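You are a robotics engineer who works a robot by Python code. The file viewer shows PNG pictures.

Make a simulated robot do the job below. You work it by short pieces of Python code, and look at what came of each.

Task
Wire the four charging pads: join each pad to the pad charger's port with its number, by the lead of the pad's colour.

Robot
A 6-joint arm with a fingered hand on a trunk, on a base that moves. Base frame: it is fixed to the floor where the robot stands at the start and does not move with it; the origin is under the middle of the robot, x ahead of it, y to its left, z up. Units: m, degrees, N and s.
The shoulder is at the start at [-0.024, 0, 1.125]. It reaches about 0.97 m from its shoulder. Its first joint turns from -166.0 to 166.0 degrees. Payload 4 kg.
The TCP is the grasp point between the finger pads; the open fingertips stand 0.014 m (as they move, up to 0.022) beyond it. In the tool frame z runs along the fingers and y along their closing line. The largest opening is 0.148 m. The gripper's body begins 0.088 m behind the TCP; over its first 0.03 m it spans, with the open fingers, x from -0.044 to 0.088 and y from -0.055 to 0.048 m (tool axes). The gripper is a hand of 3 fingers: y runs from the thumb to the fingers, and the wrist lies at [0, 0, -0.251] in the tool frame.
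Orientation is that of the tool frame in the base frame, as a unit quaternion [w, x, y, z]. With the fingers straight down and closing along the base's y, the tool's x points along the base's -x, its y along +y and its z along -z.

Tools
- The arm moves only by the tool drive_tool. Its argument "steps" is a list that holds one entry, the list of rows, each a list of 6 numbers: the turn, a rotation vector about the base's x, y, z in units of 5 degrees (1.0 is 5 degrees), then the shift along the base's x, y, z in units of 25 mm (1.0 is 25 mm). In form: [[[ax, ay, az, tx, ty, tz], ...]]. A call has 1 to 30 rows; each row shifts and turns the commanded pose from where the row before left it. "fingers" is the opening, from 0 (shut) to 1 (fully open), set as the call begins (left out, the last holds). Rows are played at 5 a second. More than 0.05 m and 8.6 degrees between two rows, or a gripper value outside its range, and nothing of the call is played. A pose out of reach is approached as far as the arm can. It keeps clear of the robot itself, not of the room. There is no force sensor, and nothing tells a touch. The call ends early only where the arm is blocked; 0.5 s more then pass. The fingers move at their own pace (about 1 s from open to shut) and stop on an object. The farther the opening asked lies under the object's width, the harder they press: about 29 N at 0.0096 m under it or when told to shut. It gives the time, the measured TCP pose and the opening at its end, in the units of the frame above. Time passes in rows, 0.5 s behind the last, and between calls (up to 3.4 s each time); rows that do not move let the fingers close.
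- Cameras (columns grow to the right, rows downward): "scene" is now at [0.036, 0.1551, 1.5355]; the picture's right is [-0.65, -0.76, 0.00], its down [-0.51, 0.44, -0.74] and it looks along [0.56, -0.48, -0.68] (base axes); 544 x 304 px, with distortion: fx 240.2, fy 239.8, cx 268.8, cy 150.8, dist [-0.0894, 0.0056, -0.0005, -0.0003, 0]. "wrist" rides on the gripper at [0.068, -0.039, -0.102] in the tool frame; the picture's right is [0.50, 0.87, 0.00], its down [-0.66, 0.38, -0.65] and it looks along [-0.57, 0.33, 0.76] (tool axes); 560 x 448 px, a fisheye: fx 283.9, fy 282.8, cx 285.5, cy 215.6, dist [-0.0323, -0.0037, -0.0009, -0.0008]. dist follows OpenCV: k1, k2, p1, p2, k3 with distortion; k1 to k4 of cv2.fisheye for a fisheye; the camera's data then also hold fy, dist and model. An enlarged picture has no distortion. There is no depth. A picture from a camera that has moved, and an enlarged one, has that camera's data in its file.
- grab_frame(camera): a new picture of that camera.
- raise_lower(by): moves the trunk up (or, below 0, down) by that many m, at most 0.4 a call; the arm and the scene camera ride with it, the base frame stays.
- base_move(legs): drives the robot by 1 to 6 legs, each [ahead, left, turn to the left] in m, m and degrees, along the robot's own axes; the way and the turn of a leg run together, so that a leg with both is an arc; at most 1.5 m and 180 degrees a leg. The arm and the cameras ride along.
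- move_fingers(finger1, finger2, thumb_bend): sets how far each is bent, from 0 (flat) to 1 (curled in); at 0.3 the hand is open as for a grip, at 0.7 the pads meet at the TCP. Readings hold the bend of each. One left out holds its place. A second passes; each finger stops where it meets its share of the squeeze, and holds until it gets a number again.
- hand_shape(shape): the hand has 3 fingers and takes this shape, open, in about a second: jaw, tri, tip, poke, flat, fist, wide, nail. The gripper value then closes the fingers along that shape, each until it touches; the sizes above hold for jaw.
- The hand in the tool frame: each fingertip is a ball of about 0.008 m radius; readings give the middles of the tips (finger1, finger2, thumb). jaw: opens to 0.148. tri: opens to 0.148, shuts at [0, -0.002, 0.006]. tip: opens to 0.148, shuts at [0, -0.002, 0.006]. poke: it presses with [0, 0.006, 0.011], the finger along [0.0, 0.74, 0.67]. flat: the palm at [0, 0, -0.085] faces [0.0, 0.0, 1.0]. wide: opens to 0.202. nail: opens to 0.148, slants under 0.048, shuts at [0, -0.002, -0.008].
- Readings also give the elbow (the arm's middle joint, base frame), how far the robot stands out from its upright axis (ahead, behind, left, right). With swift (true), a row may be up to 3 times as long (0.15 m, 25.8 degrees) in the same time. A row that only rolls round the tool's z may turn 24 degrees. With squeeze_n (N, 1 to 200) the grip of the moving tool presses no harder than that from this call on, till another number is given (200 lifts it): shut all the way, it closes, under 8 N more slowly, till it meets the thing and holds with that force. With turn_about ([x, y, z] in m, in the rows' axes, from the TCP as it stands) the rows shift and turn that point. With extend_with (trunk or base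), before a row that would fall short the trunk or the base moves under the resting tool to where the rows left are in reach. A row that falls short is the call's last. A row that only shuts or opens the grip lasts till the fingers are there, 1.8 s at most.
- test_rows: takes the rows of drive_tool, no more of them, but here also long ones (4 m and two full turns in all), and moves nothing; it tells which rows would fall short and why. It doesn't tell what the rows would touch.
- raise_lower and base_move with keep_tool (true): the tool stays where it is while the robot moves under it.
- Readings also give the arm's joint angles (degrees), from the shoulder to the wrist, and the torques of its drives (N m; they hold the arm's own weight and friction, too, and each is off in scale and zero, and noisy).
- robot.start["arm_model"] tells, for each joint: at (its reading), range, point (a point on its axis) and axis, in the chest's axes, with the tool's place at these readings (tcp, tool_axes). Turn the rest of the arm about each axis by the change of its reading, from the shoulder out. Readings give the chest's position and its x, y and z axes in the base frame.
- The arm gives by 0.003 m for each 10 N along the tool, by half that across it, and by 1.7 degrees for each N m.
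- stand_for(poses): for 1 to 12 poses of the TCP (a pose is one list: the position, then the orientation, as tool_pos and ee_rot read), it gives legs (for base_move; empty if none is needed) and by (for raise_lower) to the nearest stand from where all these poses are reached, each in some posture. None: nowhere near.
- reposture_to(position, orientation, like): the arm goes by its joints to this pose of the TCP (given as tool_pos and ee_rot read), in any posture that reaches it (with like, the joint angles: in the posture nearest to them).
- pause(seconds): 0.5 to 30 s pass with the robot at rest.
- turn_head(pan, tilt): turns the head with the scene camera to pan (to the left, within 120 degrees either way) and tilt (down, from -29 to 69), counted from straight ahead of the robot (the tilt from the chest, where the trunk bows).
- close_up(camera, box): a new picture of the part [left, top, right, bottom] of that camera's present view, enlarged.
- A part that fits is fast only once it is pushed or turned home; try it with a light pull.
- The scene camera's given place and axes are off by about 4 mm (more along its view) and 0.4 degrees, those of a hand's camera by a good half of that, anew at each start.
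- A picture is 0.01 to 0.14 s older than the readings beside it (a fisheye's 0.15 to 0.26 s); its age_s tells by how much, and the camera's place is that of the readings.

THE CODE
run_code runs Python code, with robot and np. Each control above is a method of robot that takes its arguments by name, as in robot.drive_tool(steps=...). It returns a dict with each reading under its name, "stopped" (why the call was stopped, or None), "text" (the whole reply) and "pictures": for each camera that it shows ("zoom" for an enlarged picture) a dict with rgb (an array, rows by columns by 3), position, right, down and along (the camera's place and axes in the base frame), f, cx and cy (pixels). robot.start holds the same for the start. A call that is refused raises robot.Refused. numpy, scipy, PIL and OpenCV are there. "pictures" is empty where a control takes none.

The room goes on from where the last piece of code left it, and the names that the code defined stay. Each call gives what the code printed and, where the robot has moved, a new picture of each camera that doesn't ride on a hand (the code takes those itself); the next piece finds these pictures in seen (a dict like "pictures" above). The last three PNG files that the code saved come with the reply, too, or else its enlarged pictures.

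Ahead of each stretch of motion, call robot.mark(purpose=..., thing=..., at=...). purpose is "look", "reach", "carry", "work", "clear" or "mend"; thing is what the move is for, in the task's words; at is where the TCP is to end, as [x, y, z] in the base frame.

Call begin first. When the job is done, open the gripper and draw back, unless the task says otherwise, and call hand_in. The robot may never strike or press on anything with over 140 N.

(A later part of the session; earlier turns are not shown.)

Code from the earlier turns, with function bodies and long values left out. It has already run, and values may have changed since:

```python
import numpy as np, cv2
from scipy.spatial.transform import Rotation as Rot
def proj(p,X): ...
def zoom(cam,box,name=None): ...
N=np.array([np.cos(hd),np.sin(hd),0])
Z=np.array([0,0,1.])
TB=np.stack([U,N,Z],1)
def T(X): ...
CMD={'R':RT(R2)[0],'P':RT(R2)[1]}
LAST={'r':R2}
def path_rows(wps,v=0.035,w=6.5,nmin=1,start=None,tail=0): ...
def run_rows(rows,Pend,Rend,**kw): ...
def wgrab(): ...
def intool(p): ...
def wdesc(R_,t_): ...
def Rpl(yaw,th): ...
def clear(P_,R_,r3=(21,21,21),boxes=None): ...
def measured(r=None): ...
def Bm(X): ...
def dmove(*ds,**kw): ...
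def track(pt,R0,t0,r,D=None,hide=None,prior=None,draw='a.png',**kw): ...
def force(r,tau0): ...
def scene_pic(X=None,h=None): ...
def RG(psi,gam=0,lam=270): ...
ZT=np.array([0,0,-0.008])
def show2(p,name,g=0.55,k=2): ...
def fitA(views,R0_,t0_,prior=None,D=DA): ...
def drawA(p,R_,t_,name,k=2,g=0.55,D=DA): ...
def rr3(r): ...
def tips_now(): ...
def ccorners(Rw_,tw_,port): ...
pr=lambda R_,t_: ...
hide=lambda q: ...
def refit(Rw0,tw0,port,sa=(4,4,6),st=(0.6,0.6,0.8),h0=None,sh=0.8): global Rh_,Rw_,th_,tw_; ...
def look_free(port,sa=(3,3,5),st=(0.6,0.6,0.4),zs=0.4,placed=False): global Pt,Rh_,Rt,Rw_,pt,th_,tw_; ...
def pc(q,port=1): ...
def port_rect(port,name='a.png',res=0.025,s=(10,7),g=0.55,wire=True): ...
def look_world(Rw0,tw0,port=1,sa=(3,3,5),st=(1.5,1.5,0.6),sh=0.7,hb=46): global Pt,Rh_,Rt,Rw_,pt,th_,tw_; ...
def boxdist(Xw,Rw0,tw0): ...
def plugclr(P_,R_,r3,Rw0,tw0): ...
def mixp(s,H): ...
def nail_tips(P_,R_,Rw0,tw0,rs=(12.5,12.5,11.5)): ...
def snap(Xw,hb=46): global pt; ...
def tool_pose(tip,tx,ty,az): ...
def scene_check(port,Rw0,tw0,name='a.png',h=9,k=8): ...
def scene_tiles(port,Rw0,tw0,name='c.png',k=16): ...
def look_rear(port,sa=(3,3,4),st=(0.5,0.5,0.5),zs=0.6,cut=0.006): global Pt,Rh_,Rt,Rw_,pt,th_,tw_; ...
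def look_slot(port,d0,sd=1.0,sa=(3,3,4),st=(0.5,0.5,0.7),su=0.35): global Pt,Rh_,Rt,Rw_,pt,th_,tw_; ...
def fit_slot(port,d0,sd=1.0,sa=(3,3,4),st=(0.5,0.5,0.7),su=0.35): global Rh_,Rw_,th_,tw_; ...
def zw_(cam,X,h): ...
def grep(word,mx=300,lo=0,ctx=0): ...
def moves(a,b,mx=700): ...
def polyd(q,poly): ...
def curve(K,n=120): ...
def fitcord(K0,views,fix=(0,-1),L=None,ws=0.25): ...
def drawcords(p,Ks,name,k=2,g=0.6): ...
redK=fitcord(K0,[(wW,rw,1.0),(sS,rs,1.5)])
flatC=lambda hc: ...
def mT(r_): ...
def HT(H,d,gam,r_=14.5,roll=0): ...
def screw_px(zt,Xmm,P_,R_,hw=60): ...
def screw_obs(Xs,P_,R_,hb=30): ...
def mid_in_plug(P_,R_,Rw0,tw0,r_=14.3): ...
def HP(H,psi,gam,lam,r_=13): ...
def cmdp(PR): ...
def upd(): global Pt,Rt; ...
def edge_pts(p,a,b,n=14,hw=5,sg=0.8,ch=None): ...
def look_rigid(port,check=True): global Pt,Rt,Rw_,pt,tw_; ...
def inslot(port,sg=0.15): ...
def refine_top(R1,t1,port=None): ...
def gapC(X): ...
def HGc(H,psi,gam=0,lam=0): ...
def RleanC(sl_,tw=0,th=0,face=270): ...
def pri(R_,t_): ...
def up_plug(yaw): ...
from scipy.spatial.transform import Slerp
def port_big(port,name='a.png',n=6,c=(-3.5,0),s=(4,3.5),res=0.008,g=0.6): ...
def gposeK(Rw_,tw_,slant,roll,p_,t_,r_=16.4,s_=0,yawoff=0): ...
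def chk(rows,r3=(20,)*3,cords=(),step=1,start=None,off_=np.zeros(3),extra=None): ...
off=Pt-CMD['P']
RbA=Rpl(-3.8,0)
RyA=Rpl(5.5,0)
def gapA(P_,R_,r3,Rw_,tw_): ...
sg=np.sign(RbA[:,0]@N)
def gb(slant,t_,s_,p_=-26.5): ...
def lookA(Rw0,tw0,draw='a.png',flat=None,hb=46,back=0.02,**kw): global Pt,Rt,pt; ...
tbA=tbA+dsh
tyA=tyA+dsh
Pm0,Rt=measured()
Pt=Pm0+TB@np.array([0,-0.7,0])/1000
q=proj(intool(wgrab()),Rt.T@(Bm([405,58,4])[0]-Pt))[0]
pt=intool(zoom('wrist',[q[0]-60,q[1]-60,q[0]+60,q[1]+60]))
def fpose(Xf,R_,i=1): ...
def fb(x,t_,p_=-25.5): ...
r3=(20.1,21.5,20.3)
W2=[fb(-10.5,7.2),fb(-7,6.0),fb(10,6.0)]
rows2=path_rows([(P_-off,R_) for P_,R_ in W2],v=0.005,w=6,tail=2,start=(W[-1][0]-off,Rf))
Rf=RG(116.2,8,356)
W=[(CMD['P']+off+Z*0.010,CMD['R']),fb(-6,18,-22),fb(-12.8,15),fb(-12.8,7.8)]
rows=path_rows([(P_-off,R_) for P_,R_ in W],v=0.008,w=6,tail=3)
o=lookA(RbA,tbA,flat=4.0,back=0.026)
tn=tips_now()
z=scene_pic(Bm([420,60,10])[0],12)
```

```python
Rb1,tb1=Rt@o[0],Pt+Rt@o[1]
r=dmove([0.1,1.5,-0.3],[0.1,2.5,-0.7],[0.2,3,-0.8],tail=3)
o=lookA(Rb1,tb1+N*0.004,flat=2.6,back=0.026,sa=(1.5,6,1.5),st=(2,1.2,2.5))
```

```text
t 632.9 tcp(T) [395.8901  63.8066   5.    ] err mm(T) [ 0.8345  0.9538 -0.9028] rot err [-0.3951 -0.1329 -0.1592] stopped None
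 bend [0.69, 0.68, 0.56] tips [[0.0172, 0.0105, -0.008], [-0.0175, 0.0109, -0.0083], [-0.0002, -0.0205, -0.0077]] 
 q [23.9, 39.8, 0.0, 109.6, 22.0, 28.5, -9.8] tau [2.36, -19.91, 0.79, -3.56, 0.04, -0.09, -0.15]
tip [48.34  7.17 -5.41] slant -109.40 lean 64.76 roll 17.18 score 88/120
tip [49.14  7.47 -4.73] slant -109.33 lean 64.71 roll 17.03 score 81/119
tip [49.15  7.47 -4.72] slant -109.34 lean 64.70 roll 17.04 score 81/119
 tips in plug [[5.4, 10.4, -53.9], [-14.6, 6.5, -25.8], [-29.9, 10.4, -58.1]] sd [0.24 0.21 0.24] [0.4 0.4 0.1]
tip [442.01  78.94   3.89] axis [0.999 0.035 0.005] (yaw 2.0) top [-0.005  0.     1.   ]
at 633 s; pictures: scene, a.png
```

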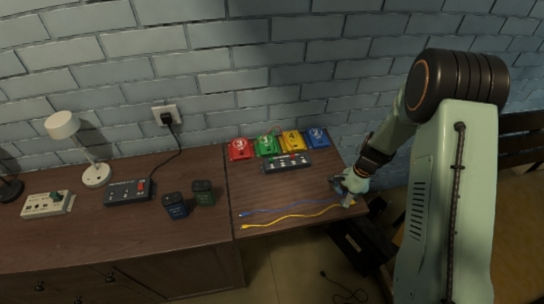

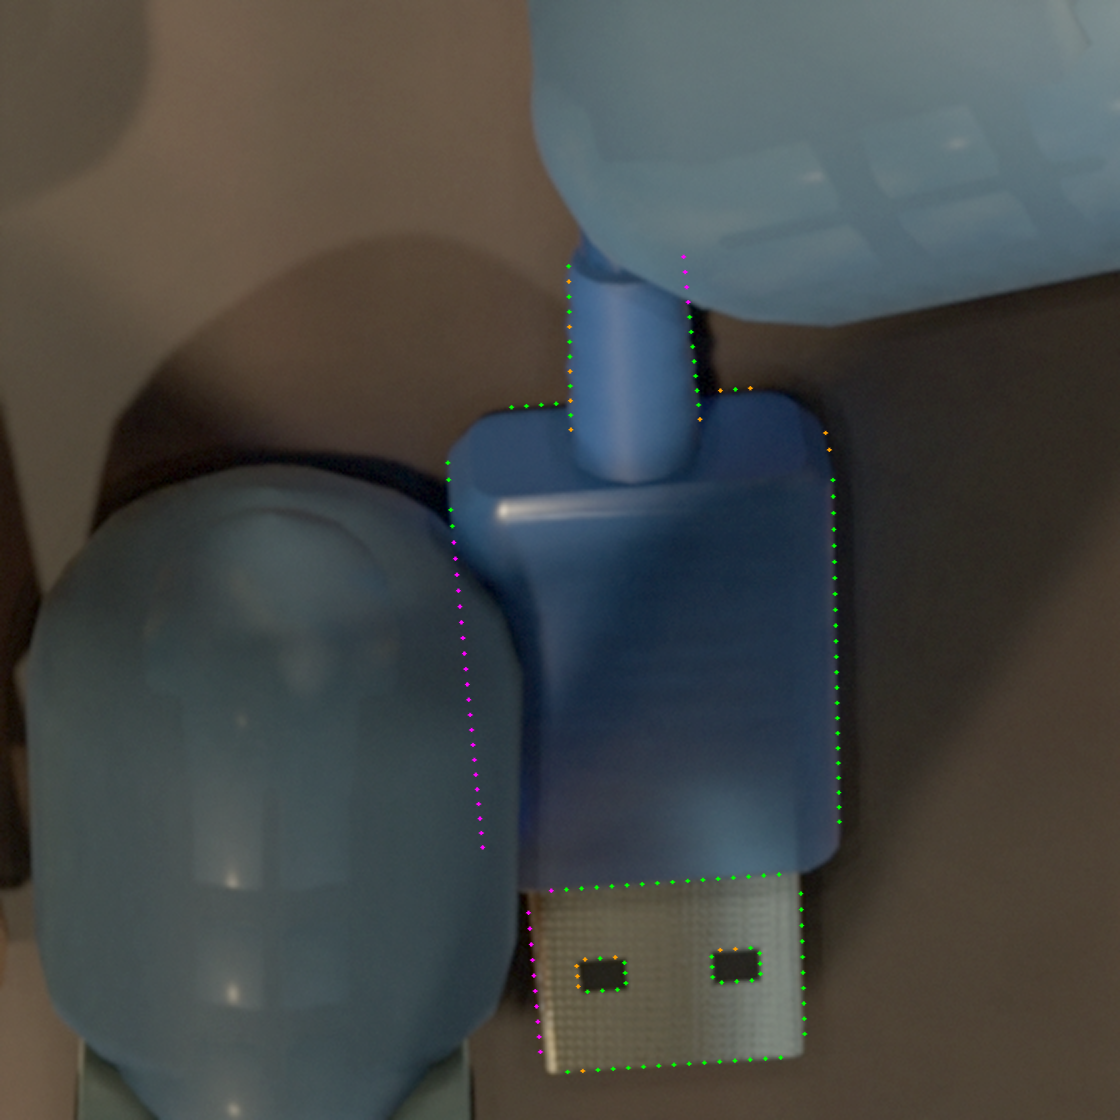

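```python
Rb1,tb1=Rt@o[0],Pt+Rt@o[1]
r=dmove([0,4,0.1],[-0.5,6,0.1],[-1,6,0],[-1,4.5,0],[-0.3,1.5,0.3],[0.5,-1,4],[2,1,6],tail=3)
Rb0=Rpl(14,0); tb0=tb1-Rb1[:,2]*0.026+TB@np.array([-0.002,0.0225,0])+Rb0[:,2]*0.026
o=lookA(Rb0,tb0,flat=3.6,back=0.02,sa=(1.5,10,1.5),st=(3,1.2,3),n=8000); show2(wgrab(),'b.png',0.7,2)
```

```text
t 635.0 tcp(T) [396.1843  84.3921  16.2   ] err mm(T) [ 1.4288 -0.4607 -0.2028] rot err [-0.3951 -0.1329 -0.1592] stopped None
 bend [0.69, 0.68, 0.56] tips [[0.0172, 0.0105, -0.008], [-0.0175, 0.0109, -0.0083], [-0.0002, -0.0205, -0.0077]] 
 q [23.0, 39.9, 0.0, 105.6, 19.7, 31.8, -6.2] tau [2.34, -19.69, 0.41, -4.08, 0.02, -0.13, -0.08]
tip [48.01  0.99  5.98] slant -125.19 lean 76.30 roll 32.40 score 92/131
tip [48.    0.98  5.98] slant -125.18 lean 76.30 roll 32.39 score 92/131
tip [48.    0.98  5.98] slant -125.19 lean 76.30 roll 32.39 score 92/131
 tips in plug [[10.7, 21.2, -48.3], [-15.0, 17.4, -25.3], [-22.8, 21.3, -60.1]] sd [0.25 0.23 0.3 ] [0.4 0.4 0.2]
tip [437.17 106.38   3.53] axis [0.968 0.252 0.005] (yaw 14.6) top [-0.004 -0.004  1.   ]
at 635 s; pictures: scene, a.png, b.png
```

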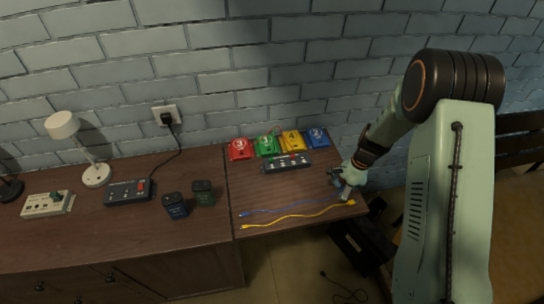

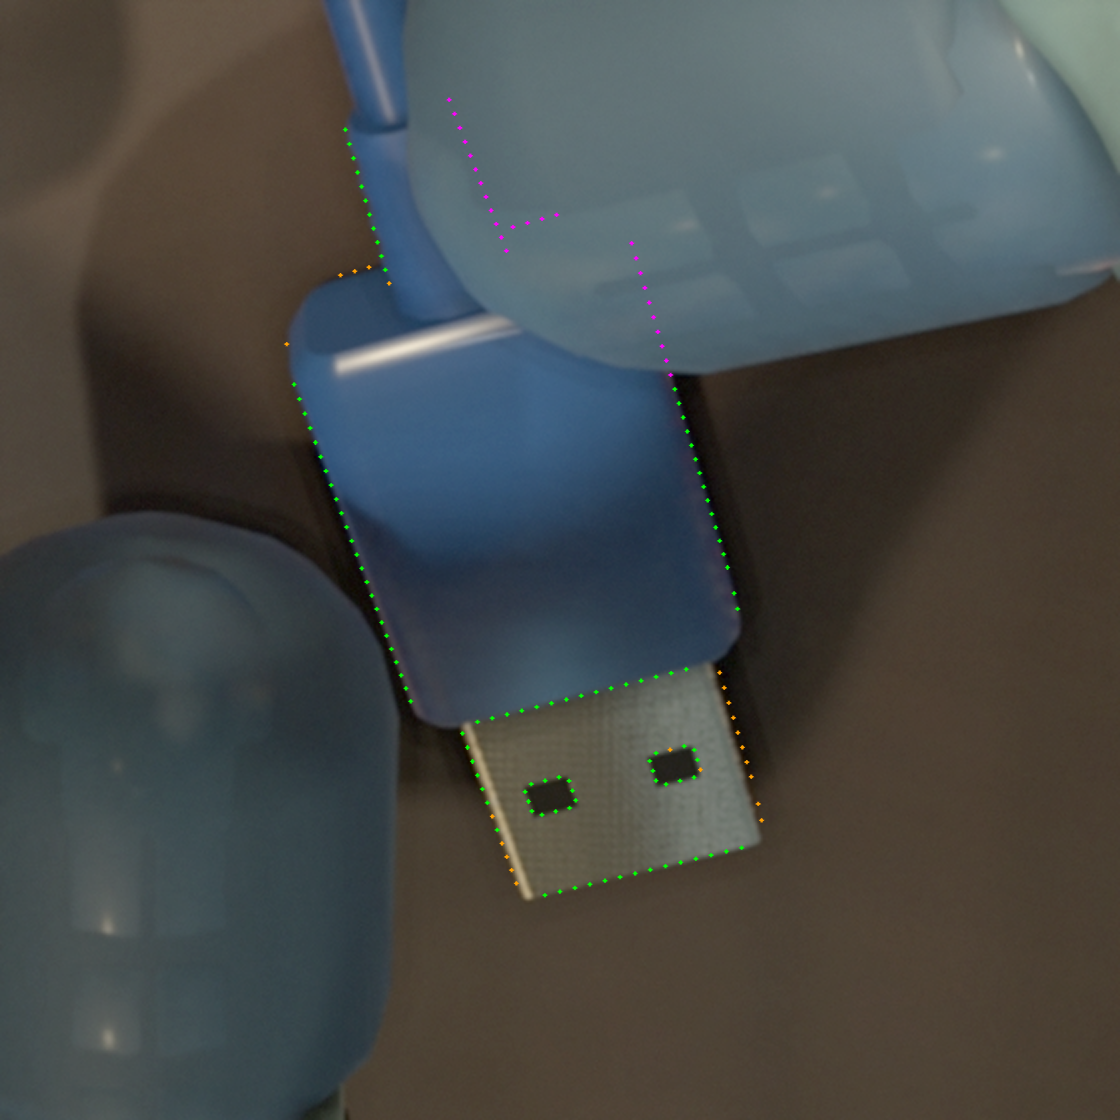

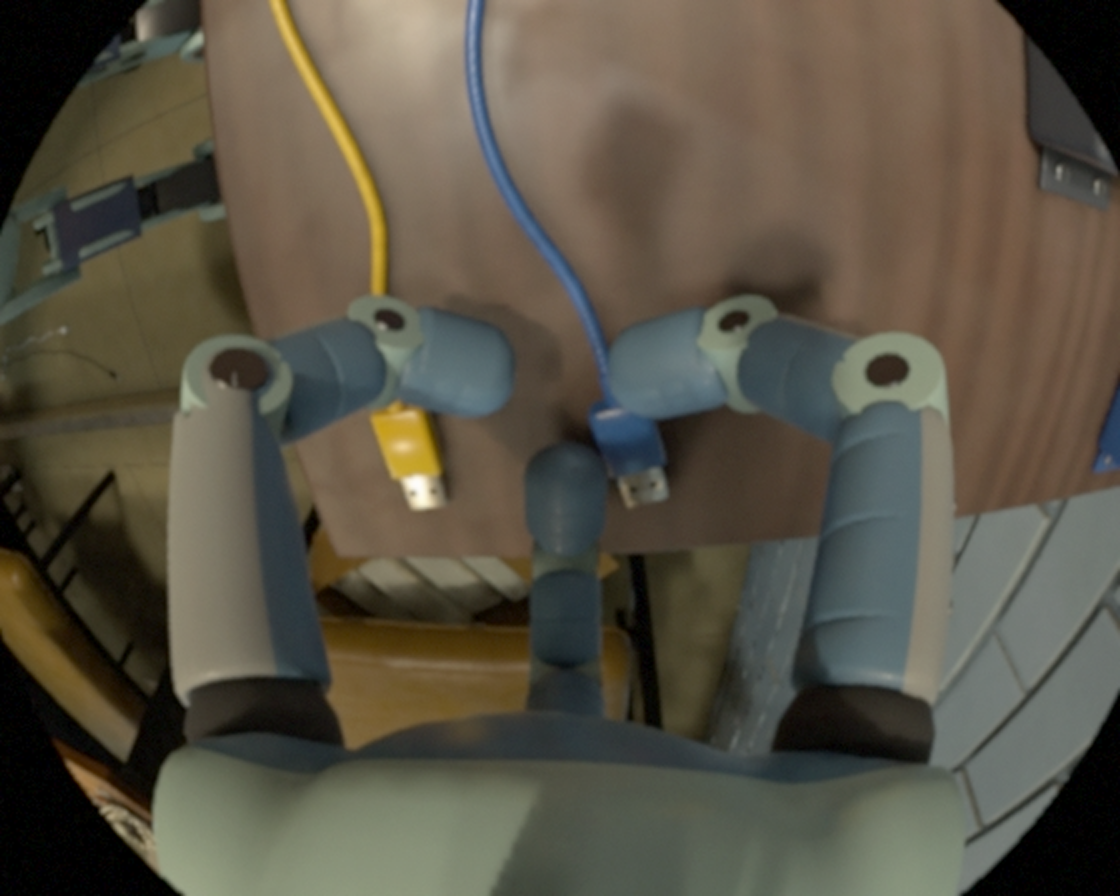

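```python
RbA=Rpl(14.6,0); tbA=Pt+Rt@o[1]; HT0=T(tbA)[2]*1000-3.93
Pg,Rg=gposeK(RbA,tbA,60,0,-27,5.6,16.4); hv=(Pg+Z*0.008-off,Rg)
sl=Slerp([0,1],Rot.from_matrix([CMD['R'],Rg])); H1=T(CMD['P']+CMD['R']@ZT)*1000; Hg=T(hv[0]+Rg@ZT)*1000
wps=[mixp(0.5,(H1+Hg)/2+[2,2,4]),hv]; rows=path_rows(wps,v=0.008,w=6.5,tail=3)
chk(rows,(20.3,)*3,off_=off-Z*HT0/1000,extra=lambda P_,R_:(gapA(P_+Z*HT0/1000,R_,(20.3,)*3,RyA,tyA),gapA(P_+Z*HT0/1000,R_,(20.3,)*3,RbA,tbA)))
print(gapA(Pg,Rg,(20.3,)*3,RyA,tyA),clear(Pg-Z*HT0/1000,Rg,(20.3,)*3),clear(Pg-Z*HT0/1000,Rg,(16.4,)*3))
```

```text
[398.  87.  24.] {'table': 13.5} [] [ 22.  39.   0. 106.  17.  30.  -4.] ((19.8, 43), (7.9, 19))
[401.  90.  25.] {'table': 16.1} [] [ 20.  38.   0. 108.   8.  26.   3.] ((19.3, 43), (9.3, 19))
[405.  93.  26.] {'table': 15.9} [] [ 18.  38.   0. 109.  -5.  23.  14.] ((18.7, 43), (11.5, 19))
[409.  95.  26.] {'table': 15.1} [] [ 16.  38.   0. 110. -22.  21.  30.] ((16.5, 43), (11.3, 0))
[412.  97.  25.] {'table': 13.2} [] [ 13.  38.   0. 112. -42.  20.  48.] ((12.6, 43), (9.5, 0))
[414.  99.  24.] {'table': 10.9} [] [ 11.  38.   0. 113. -61.  22.  66.] ((9.0, 43), (7.6, 0))
[417. 101.  22.] {'table': 8.9} [] [  9.  39.   0. 114. -75.  25.  78.] ((6.8, 43), (6.1, 0))
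[418. 101.  22.] {'table': 8.0} [] [  8.  40.   0. 115. -80.  27.  83.] ((6.1, 43), (5.4, 0))
rows 11 bad 0
(1.9, 43) {'table': -0.0} {'table': 0.9}
at 635 s; pictures: none, as the robot has not moved
```

```python
rows=path_rows(wps,v=0.008,w=5,tail=3)
robot.mark(purpose='reach',thing='wide plug of the blue lead',at=[float(x) for x in Pg])
r=run_rows(rows,*hv); TAU0=r['joint torques']
o=lookA(RbA,tbA,flat=3.6); tn=tips_now(); print(((tn-o[1])@o[0]*1000).round(1).tolist())
```

```text
t 637.7 tcp(T) [423.4269 102.3414  15.3   ] err mm(T) [ 1.7032  1.2978 -0.0637] rot err [-0.2283 -0.1049 -0.5021] stopped None
 bend [0.69, 0.68, 0.56] tips [[0.0172, 0.0105, -0.008], [-0.0175, 0.0109, -0.0083], [-0.0002, -0.0205, -0.0077]] 
 q [8.2, 40.3, 0.0, 114.4, -79.0, 27.1, 82.4] tau [1.6, -19.08, 0.17, -3.18, -0.11, 0.16, -0.07]
tip [ 7.02  5.04 17.19] slant -41.74 lean 49.16 roll -40.21 score 82/121
tip [ 7.01  5.04 17.18] slant -41.75 lean 49.16 roll -40.21 score 82/121
tip [ 7.01  5.04 17.18] slant -41.74 lean 49.16 roll -40.20 score 81/121
 tips in plug [[18.6, 13.1, -28.2], [1.6, 28.1, -2.0], [-17.0, 12.6, -28.5]] sd [0.18 0.11 0.27] [0.3 0.2 0.2]
tip [437.57 105.41   3.73] axis [0.969 0.245 0.015] (yaw 14.2) top [-0.015 -0.     1.   ]
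[[18.4, 12.6, -26.7], [1.7, 27.7, 0.1], [-16.9, 12.3, -27.5]]
at 638 s; pictures: scene, a.png
```

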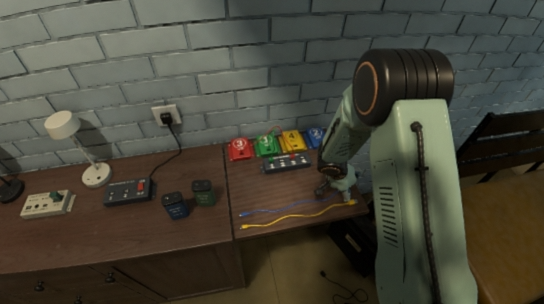

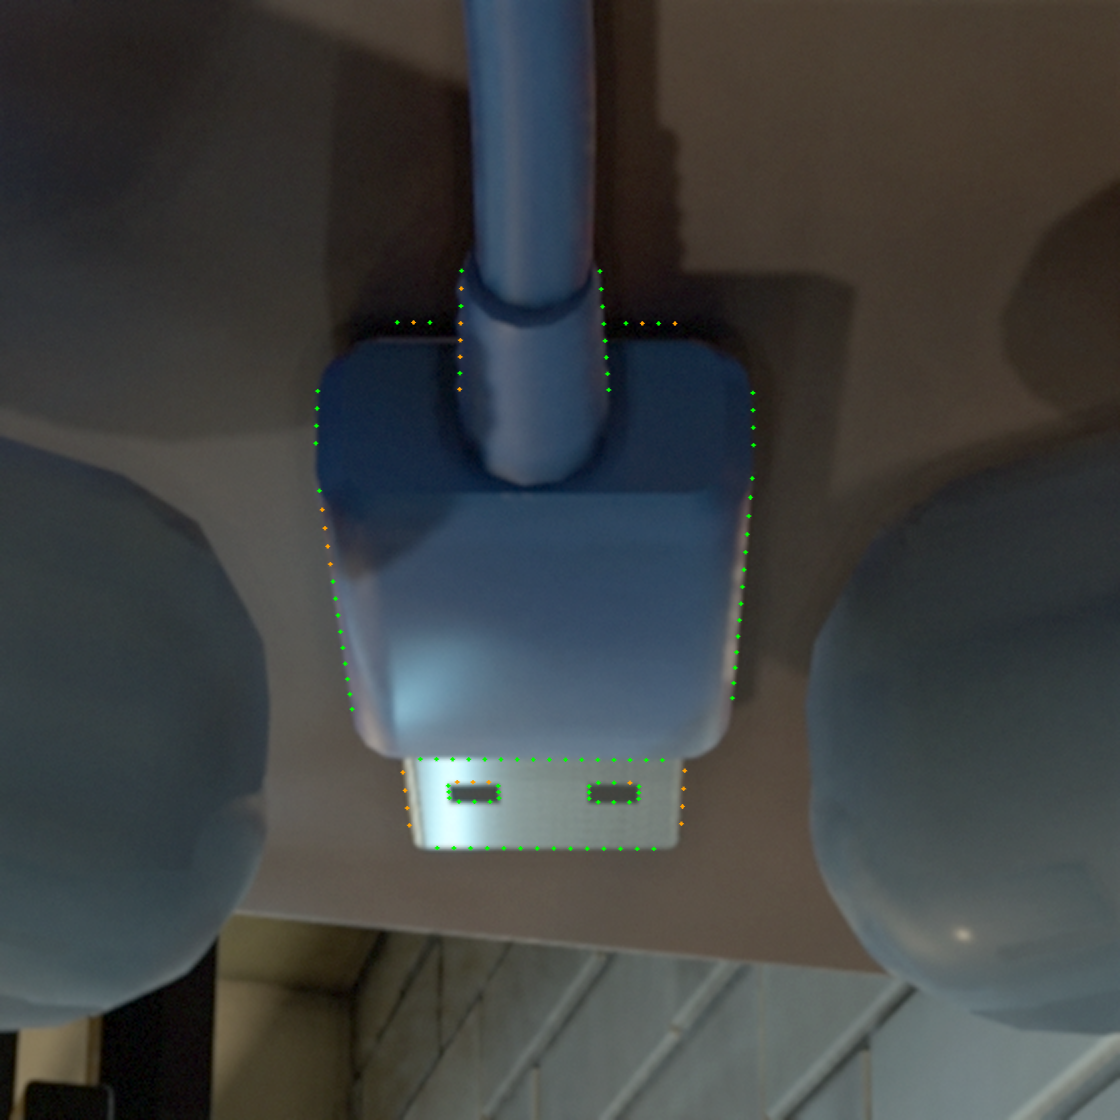

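```python
Rb1,tb1=Rt@o[0],Pt+Rt@o[1]; d=(Rb1@np.array([-0.7,0,0.2]))@TB+[0,0,-7.0]
r=dmove(d*[0.7,0.7,0.45],d*[0.3,0.3,0.35],d*[0,0,0.2],tail=1); print((force(r,TAU0)@TB).round(1))
r=dmove([0,0,0],tail=3,fingers=0.075,squeeze_n=4.5)
o=lookA(Rb1,tb1,sa=(3,3,3),st=(0.8,0.8,1.0)); tn=tips_now(); print(((tn-o[1])@o[0]*1000).round(1).tolist(),rr3(r))
```

```text
t 638.9 tcp(T) [423.3288 100.952    8.7   ] err mm(T) [1.2399 0.5381 0.3309] rot err [-0.2283 -0.1049 -0.5021] stopped None
 bend [0.69, 0.68, 0.56] tips [[0.0172, 0.0105, -0.008], [-0.0175, 0.0109, -0.0083], [-0.0002, -0.0205, -0.0077]] 
 q [8.3, 41.2, 0.0, 114.4, -80.8, 26.9, 84.3] tau [1.96, -20.37, 0.68, -2.66, -0.08, 0.22, -0.1]
[-1.   0.  -1.1]
t 640.2 tcp(T) [423.2624 100.8271   8.9   ] err mm(T) [1.1735 0.4133 0.5309] rot err [-0.2283 -0.1049 -0.5021] stopped None
 bend [0.71, 0.74, 0.58] tips [[0.0128, 0.0091, -0.0083], [-0.0085, 0.0061, -0.01], [-0.0001, -0.0169, -0.0079]] 
 q [8.3, 41.1, 0.0, 114.4, -80.8, 26.9, 84.3] tau [1.39, -19.72, 0.43, -2.87, -0.1, 0.23, -0.18]
tip [ 9.53  9.82 10.53] slant -49.85 lean 43.45 roll -29.75 score 54/87
tip [ 9.5   9.81 10.5 ] slant -49.82 lean 43.43 roll -29.81 score 54/86
tip [ 9.5   9.8  10.49] slant -49.81 lean 43.43 roll -29.78 score 53/86
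 tips in plug [[14.8, 6.1, -28.5], [4.4, 16.5, -12.7], [-14.1, 7.2, -25.9]] sd [0.29 0.16 0.35] [0.4 0.3 0.2]
tip [439.23 102.17   4.8 ] axis [0.994 0.109 0.032] (yaw 6.2) top [-0.023 -0.083  0.996]
[[15.4, 5.2, -27.0], [4.7, 16.4, -10.9], [-13.5, 6.9, -24.7]] [15.7 10.5 16.9]
at 640 s; pictures: scene, a.png
```

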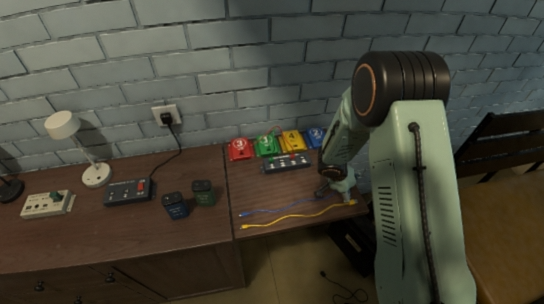

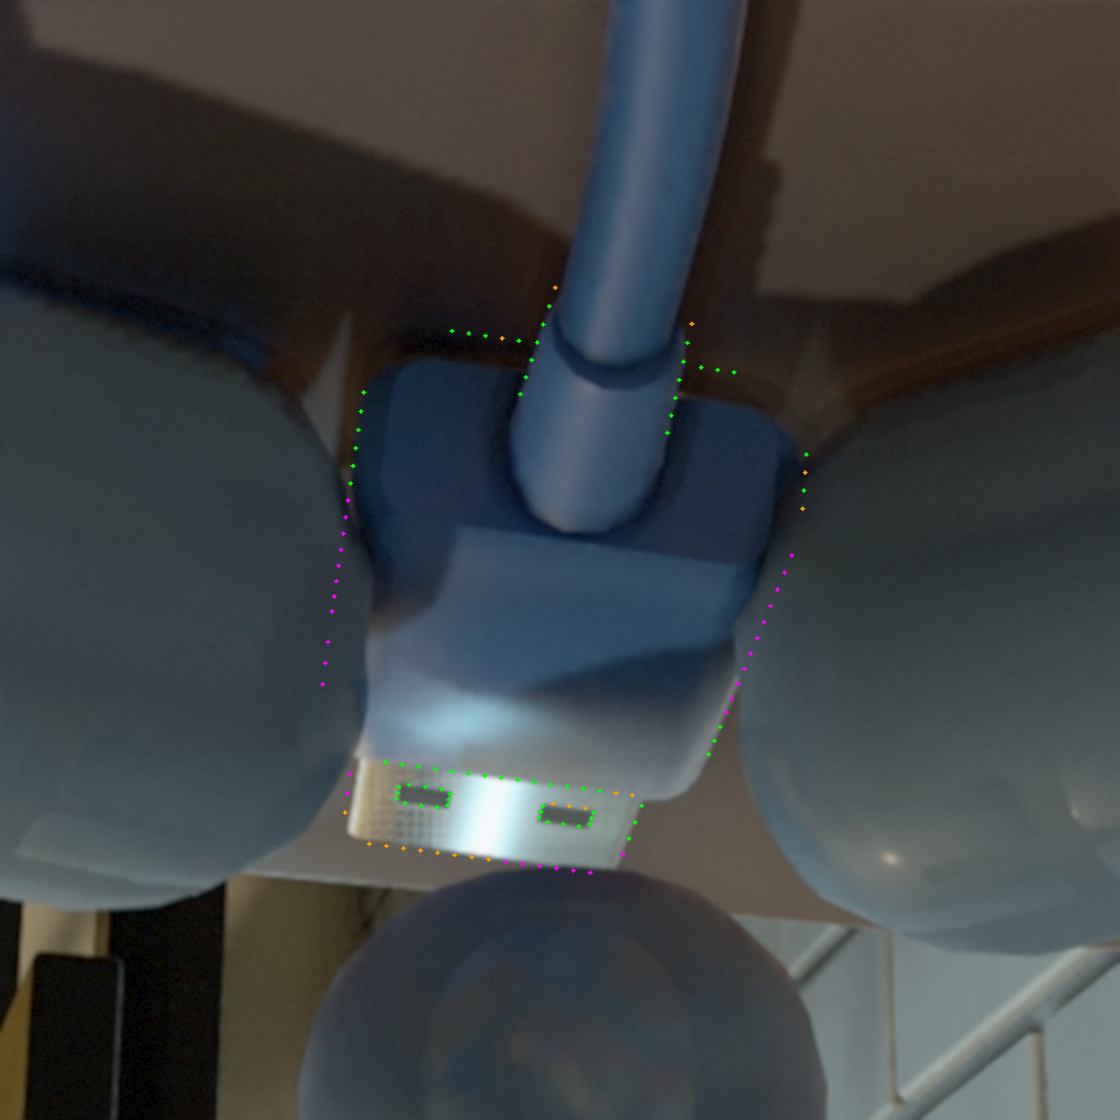

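```python
RpA,tpA=o[0],o[1]
robot.mark(purpose='carry',thing="blue lead's wide plug to the charger's right end, to take it lengthwise",at=[float(x) for x in Bm([362,252,20])[0]])
r=dmove([0,0,2],[0,0.5,4],[-0.5,1.5,6],[-0.5,1,3],tail=3)
def handA(Rp,tp,draw='a.png',hb=46,back=0.02,**kw):
    global pt
    r=LAST['r']; q=np.clip(proj(intool(wgrab()),tp-Rp[:,2]*back)[0],hb,[559-hb,447-hb]); pt=intool(zoom('wrist',[q[0]-hb,q[1]-hb,q[0]+hb,q[1]+hb]))
    kw.setdefault('sa',(6,4,4)); kw.setdefault('st',(1,1,1)); o=track(pt,Rp,tp,r,draw=draw,**kw); print(wdesc(CMD['R']@o[0],CMD['P']+off+CMD['R']@o[1]),rr3(r)); return o
o=handA(RpA,tpA,piv=-0.027); z=scene_pic(Bm([410,100,20])[0],20); show2(z,'c.png',0.6,2)
```

```text
t 641.7 tcp(T) [422.4066 103.2843  24.4   ] err mm(T) [ 1.3177 -0.1296  1.0309] rot err [-0.2283 -0.1049 -0.5021] stopped None
 bend [0.71, 0.74, 0.58] tips [[0.0143, 0.0079, -0.0072], [-0.0085, 0.0061, -0.01], [-0.0001, -0.0169, -0.0079]] 
 q [8.2, 39.1, 0.0, 114.4, -76.8, 27.3, 80.0] tau [1.4, -18.77, 0.07, -3.35, -0.13, 0.22, -0.07]
tip [10.61  8.55 12.16] slant -46.79 lean 47.27 roll -35.54 score 60/86
tip [10.61  8.55 12.16] slant -46.81 lean 47.28 roll -35.54 score 59/87
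tip [10.64  8.57 12.2 ] slant -46.83 lean 47.30 roll -35.52 score 59/87
 tips in plug [[14.4, 6.7, -29.3], [2.6, 18.2, -13.2], [-14.2, 7.8, -27.8]] sd [0.28 0.16 0.37] [0.4 0.3 0.2]
tip [438.85 107.18  18.51] axis [0.981 0.192 0.039] (yaw 11.1) top [-0.035 -0.025  0.999] [16.3 10.5 16.9]
at 642 s; pictures: scene, a.png, c.png
```

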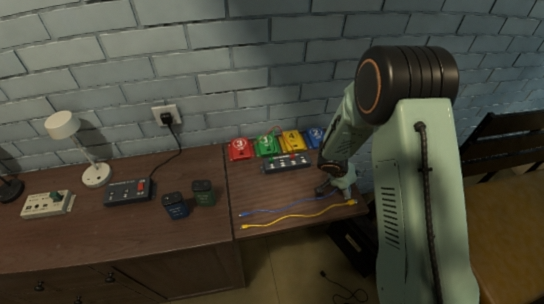

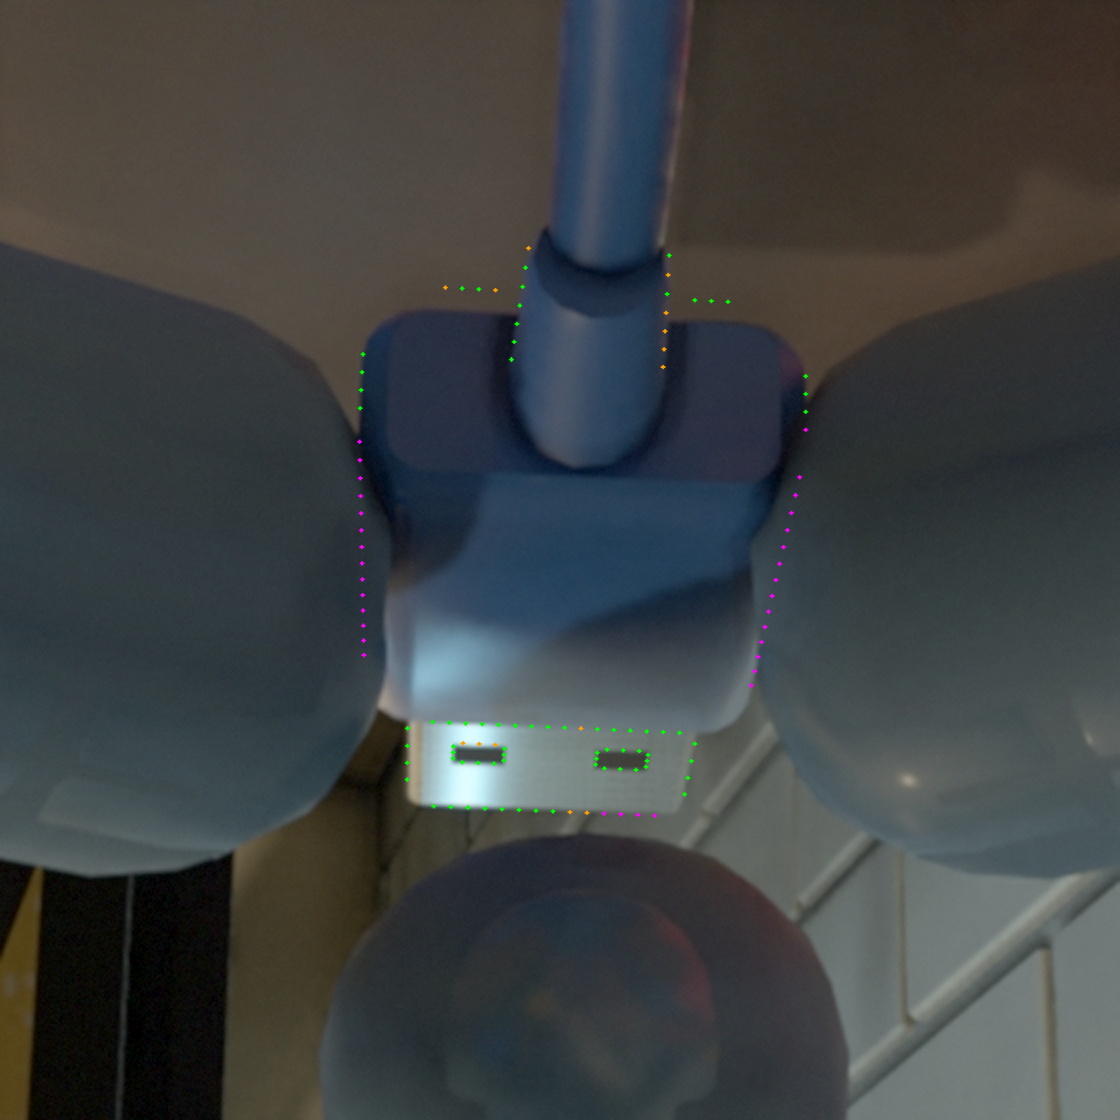

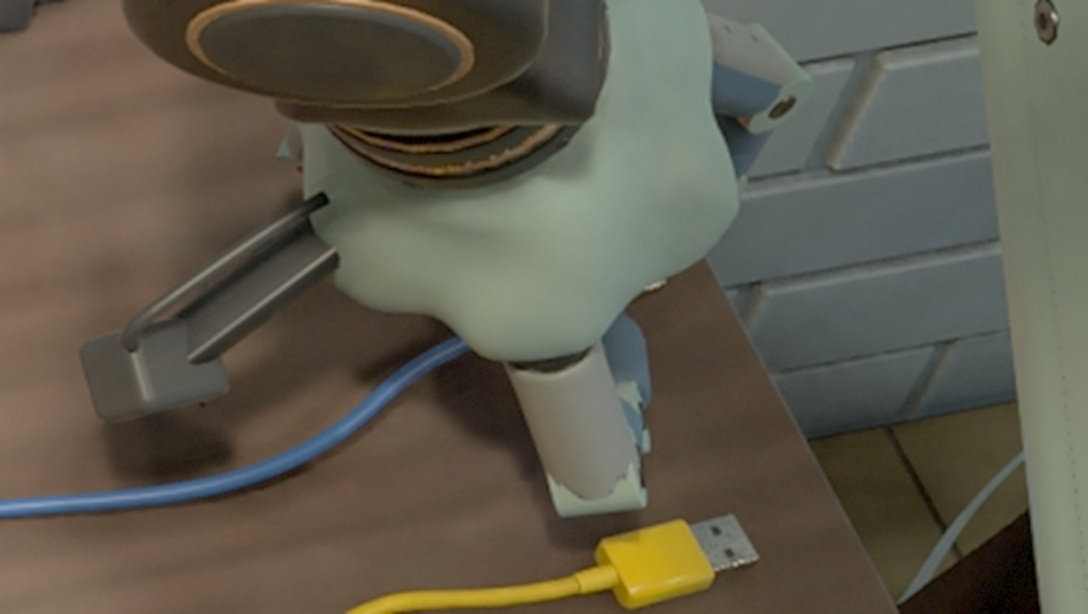

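```python
ob={'body':[(362,370),(372,335),(400,315),(450,311),(500,314),(700,322),(750,326),(790,345),(805,385),(359,420),(806,400),(385,708),(400,720),(715,732),(742,715),(754,680)],'rear':[(430,473),(520,475),(640,479),(720,481),(388,420),(781,420)],'shell':[(409,740),(409,790),(440,807),(540,810),(660,813),(683,795),(691,750)],'rel':[(522,300),(513,380),(668,300),(665,390)]}
R1,t1,s=fitA([(pt,ob,2.0)],o[0],o[1]); print(wdesc(CMD['R']@R1,CMD['P']+off+CMD['R']@t1),s.sd.round(2),round(s.cost,1))
tn=tips_now(); print(((tn-t1)@R1*1000).round(1).tolist(),((tn-o[1])@o[0]*1000).round(1).tolist()); drawA(pt,R1,t1,'a.png');
```

```text
tip [439.89 107.47  17.99] axis [0.981 0.193 0.014] (yaw 11.1) top [-0.012 -0.01   1.   ] [0.36 0.21 0.49 0.57 0.4  0.34] 3.9
[[14.9, 6.3, -28.7], [2.6, 18.3, -13.0], [-13.8, 7.2, -27.9]] [[15.0, 6.3, -27.5], [2.8, 18.0, -11.4], [-13.7, 7.5, -26.7]]
at 642 s; pictures: scene, a.png
```

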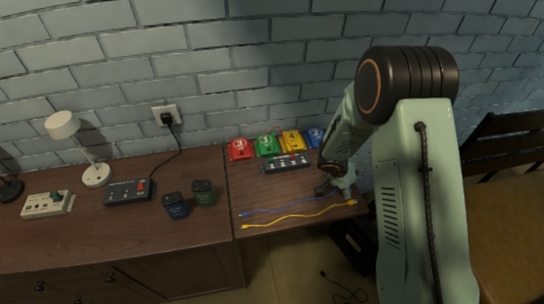

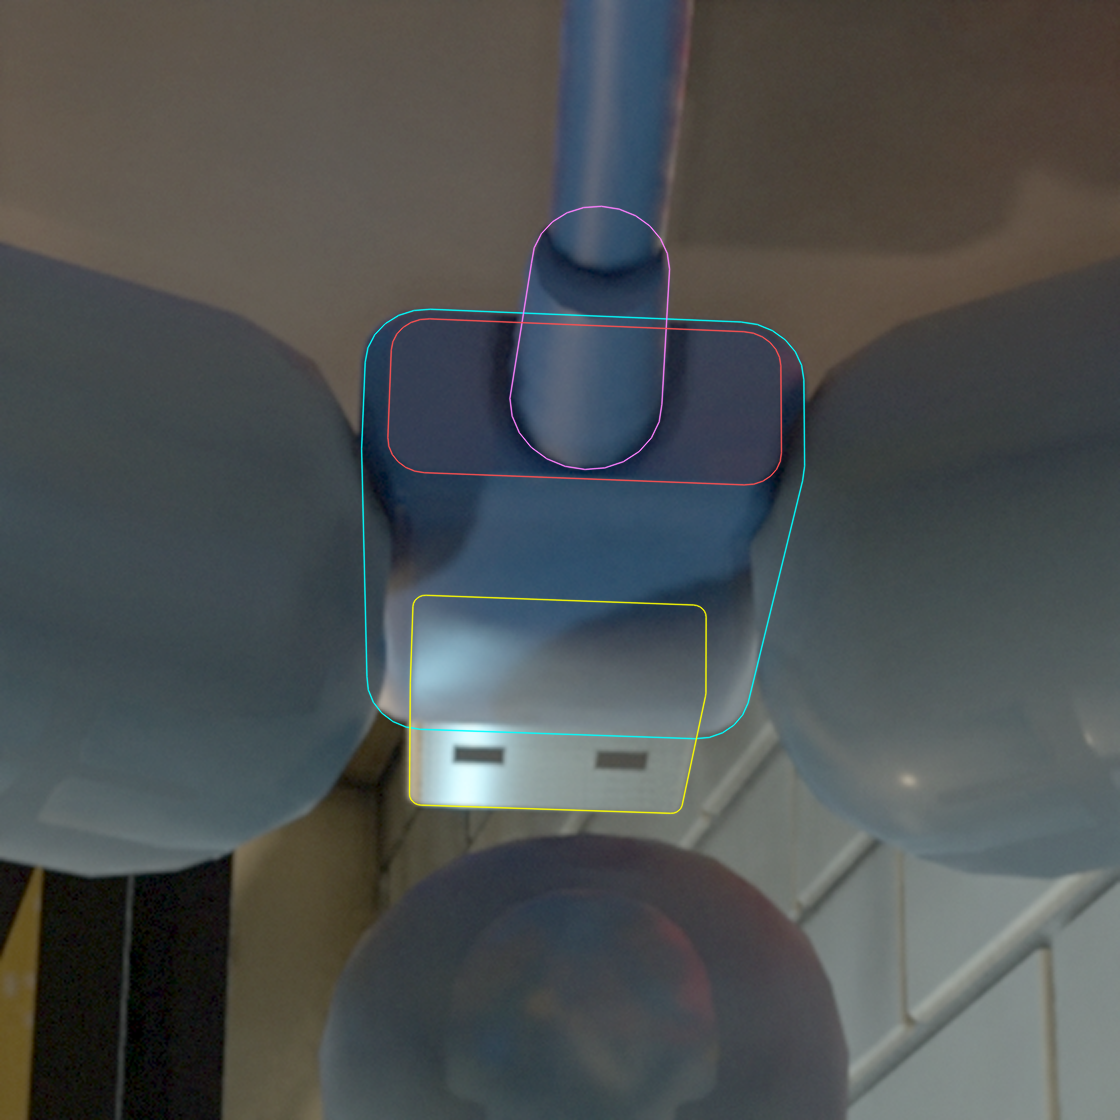

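```python
RpA,tpA=R1,t1; XP=np.array([0,6.75,-28.3])/1000
def pinch_pose(H,yaw,th,roll=0):
    Rw_=Rot.from_rotvec(Rpl(yaw,th)[:,2]*np.radians(roll)).as_matrix()@Rpl(yaw,th); R_=Rw_@RpA.T; return Bm(H)[0]-R_@(tpA+RpA@XP)-off,R_
wps=[pinch_pose([403,130,29],18,10),pinch_pose([388,180,33],28,20)]
rows=path_rows(wps,v=0.014,w=5,tail=3); chk(rows,(16.3,10.5,16.9),off_=off,step=2,extra=lambda P_,R_:(T(P_+R_@tpA)*1000).round(0))
r=run_rows(rows,*wps[-1])
o=handA(RpA,tpA,piv=-0.027); z=scene_pic(Bm([300,170,20])[0],60); show2(z,'c.png',0.6,2)
```

```text
[416. 108.  30.] {'table': 17.2} [] [  9.  39.   0. 114. -74.  26.  76.] [438. 112.  18.]
[410. 129.  32.] {'table': 20.6} [] [ 11.  38.   0. 109. -51.  21.  46.] [430. 134.  18.]
[402. 154.  34.] {'table': 23.1} [] [ 12.  40.   0. 103. -27.  22.  16.] [421. 161.  17.]
[395. 179.  35.] {'table': 25.1} [] [ 13.  42.   0.  96. -11.  27.  -4.] [411. 186.  17.]
[394. 184.  36.] {'table': 25.5} [] [13. 43.  0. 94. -9. 29. -7.] [409. 191.  17.]
rows 11 bad 0
t 644.4 tcp(T) [397.6214 184.6951  27.3   ] err mm(T) [ 2.9629  1.3421 -1.4818] rot err [-0.1503 -0.0617 -0.1575] stopped None
 bend [0.71, 0.74, 0.58] tips [[0.0143, 0.0079, -0.0072], [-0.0085, 0.0061, -0.01], [-0.0001, -0.0169, -0.0079]] 
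 q [13.5, 43.1, 0.0, 94.1, -8.9, 28.8, -7.1] tau [2.33, -22.7, 0.36, -4.4, -0.15, -0.39, -0.04]
tip [11.03  8.01 10.75] slant -48.95 lean 50.48 roll -35.77 score 52/85
tip [13.95  9.83 15.04] slant -49.17 lean 50.73 roll -35.66 score 50/87
tip [13.76  9.69 14.77] slant -48.88 lean 50.72 roll -35.80 score 49/87
 tips in plug [[14.4, 7.4, -27.9], [1.8, 17.6, -11.6], [-14.2, 7.5, -27.3]] sd [0.29 0.16 0.36] [0.4 0.3 0.2]
tip [408.3  191.44  19.27] axis [ 0.836  0.479 -0.267] (yaw 29.8) top [0.226 0.144 0.964] [16.3 10.5 16.9]
at 644 s; pictures: scene, a.png, c.png
```

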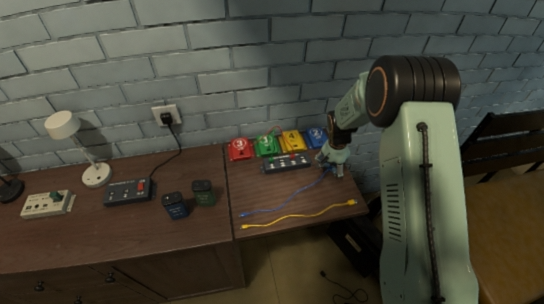

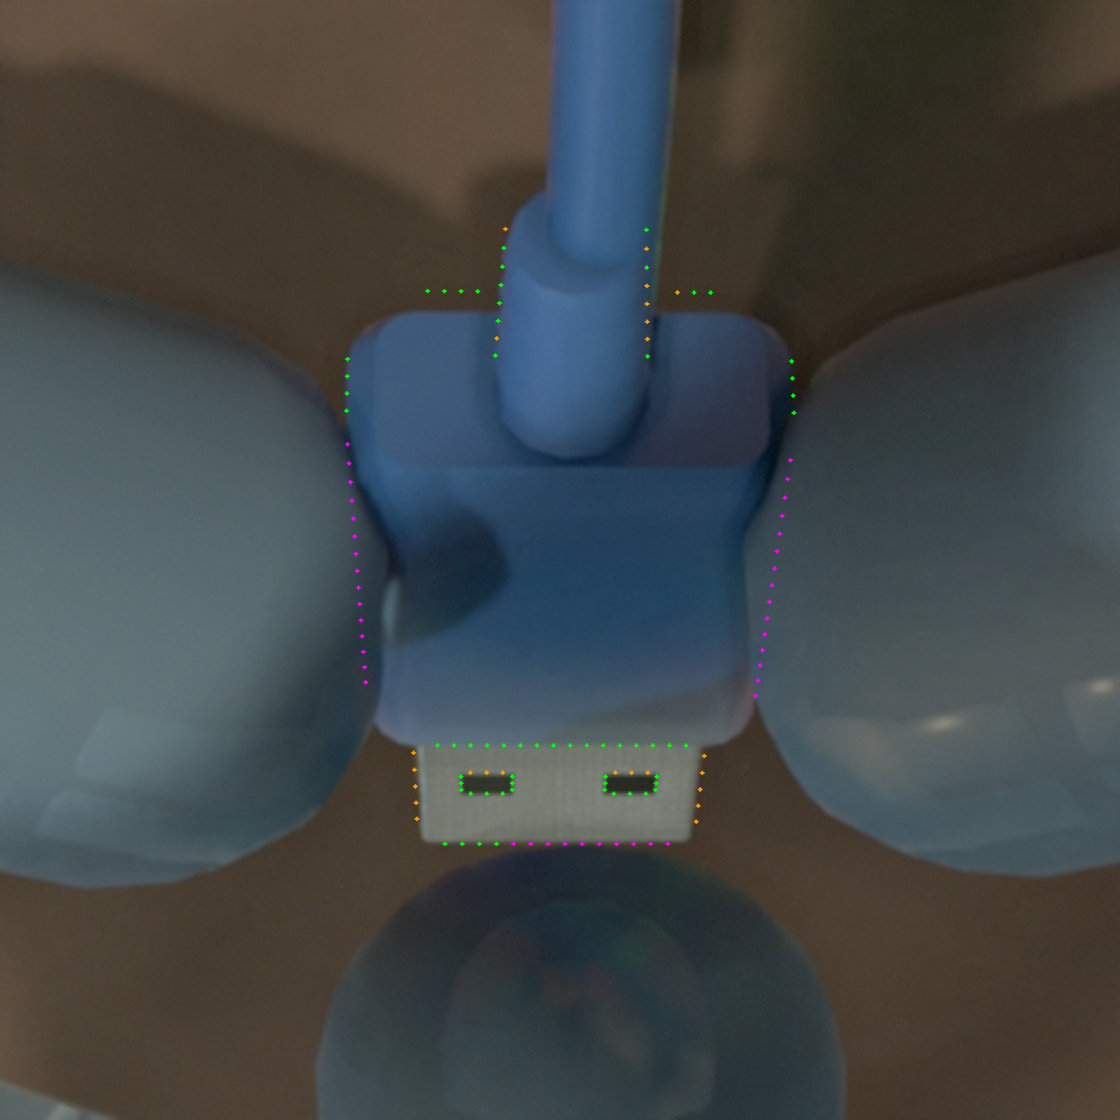

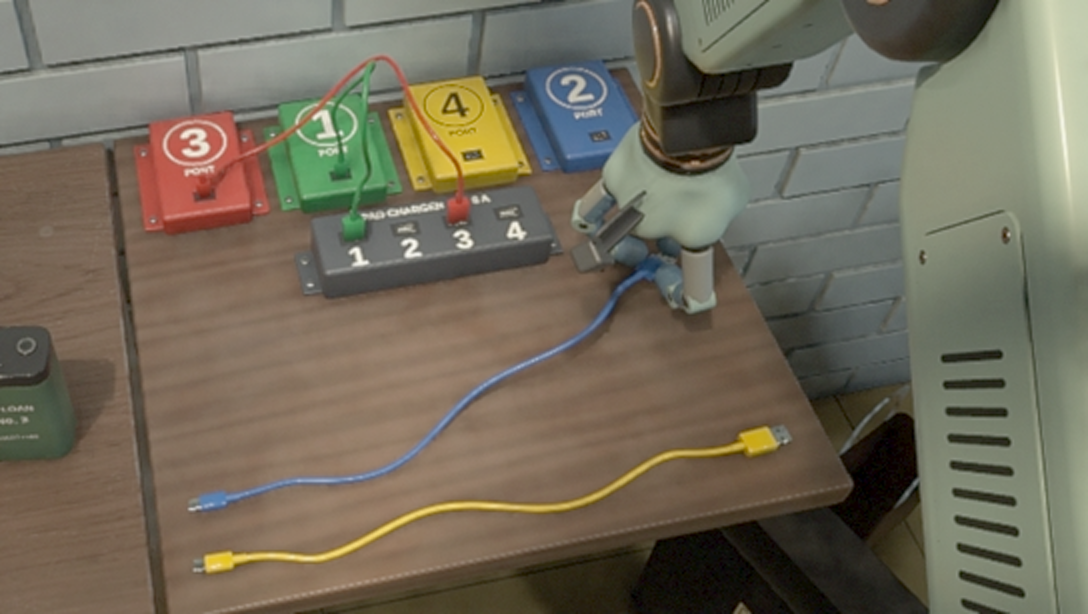

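```python
wps=[pinch_pose([382,208,58],30,28),pinch_pose([368,243,80],28,34),pinch_pose([362,254,70],26,40),pinch_pose([362,254,50],26,42)]
rows=path_rows(wps,v=0.012,w=5,tail=3); chk(rows,(16.3,10.5,16.9),[redK],off_=off,step=2,extra=lambda P_,R_:(T(P_+R_@tpA)*1000).round(0))
r=run_rows(rows,*wps[-1])
o=handA(o[0],o[1],piv=-0.027,sa=(12,4,4)); z=scene_pic(Bm([310,220,30])[0],36); show2(z,'c.png',0.6,2); show2(wgrab(),'b.png',0.7,2)
```

```text
[393. 187.  38.] {'table': 28.4} [(74.6, 12)] [14. 43.  0. 93. -7. 30. -9.] [408. 195.  20.]
[390. 203.  52.] {'table': 42.4} [(69.3, 12)] [ 14.  44.   0.  87.   0.  38. -17.] [404. 210.  32.]
[385. 220.  65.] {'table': 55.7} [(66.5, 12)] [ 15.  46.   0.  79.   4.  46. -20.] [397. 227.  43.]
[378. 238.  76.] {'table': 66.3} [(66.2, 12)] [ 14.  49.   0.  72.   7.  53. -20.] [389. 244.  54.]
[370. 254.  73.] {'table': 63.0} [(67.6, 12)] [ 15.  54.   0.  62.  11.  62. -20.] [380. 258.  50.]
[368. 258.  54.] {'table': 43.5} [(66.0, 12)] [ 16.  58.   0.  57.  13.  66. -21.] [377. 261.  31.]
[368. 258.  50.] {'table': 38.9} [(65.6, 12)] [ 16.  59.   0.  56.  14.  66. -22.] [377. 261.  26.]
rows 15 bad 0
t 647.5 tcp(T) [367.9499 255.4099  42.5   ] err mm(T) [ 1.441  -0.5795 -0.6187] rot err [ 0.1646 -0.1917 -0.2485] stopped None
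 bend [0.71, 0.74, 0.59] tips [[0.0137, 0.0078, -0.0079], [-0.0085, 0.0061, -0.01], [-0.0001, -0.0169, -0.0079]] 
 q [15.9, 58.8, 0.0, 56.6, 13.6, 65.4, -21.5] tau [1.95, -25.91, 0.27, -5.78, 0.06, -0.05, -0.1]
tip [13.44  7.67  7.58] slant -60.09 lean 57.60 roll -26.24 score 36/72
tip [13.44  7.67  7.59] slant -60.11 lean 57.60 roll -26.24 score 36/72
tip [13.45  7.68  7.59] slant -60.11 lean 57.59 roll -26.29 score 36/72
 tips in plug [[14.0, 8.8, -26.4], [1.0, 15.6, -9.6], [-14.3, 8.4, -27.4]] sd [0.31 0.18 0.37] [0.7 0.5 0.2]
tip [378.1  264.19  31.26] axis [ 0.754  0.457 -0.472] (yaw 31.2) top [0.424 0.211 0.881] [15.8 10.5 16.9]
at 648 s; pictures: scene, a.png, c.png, b.png
```

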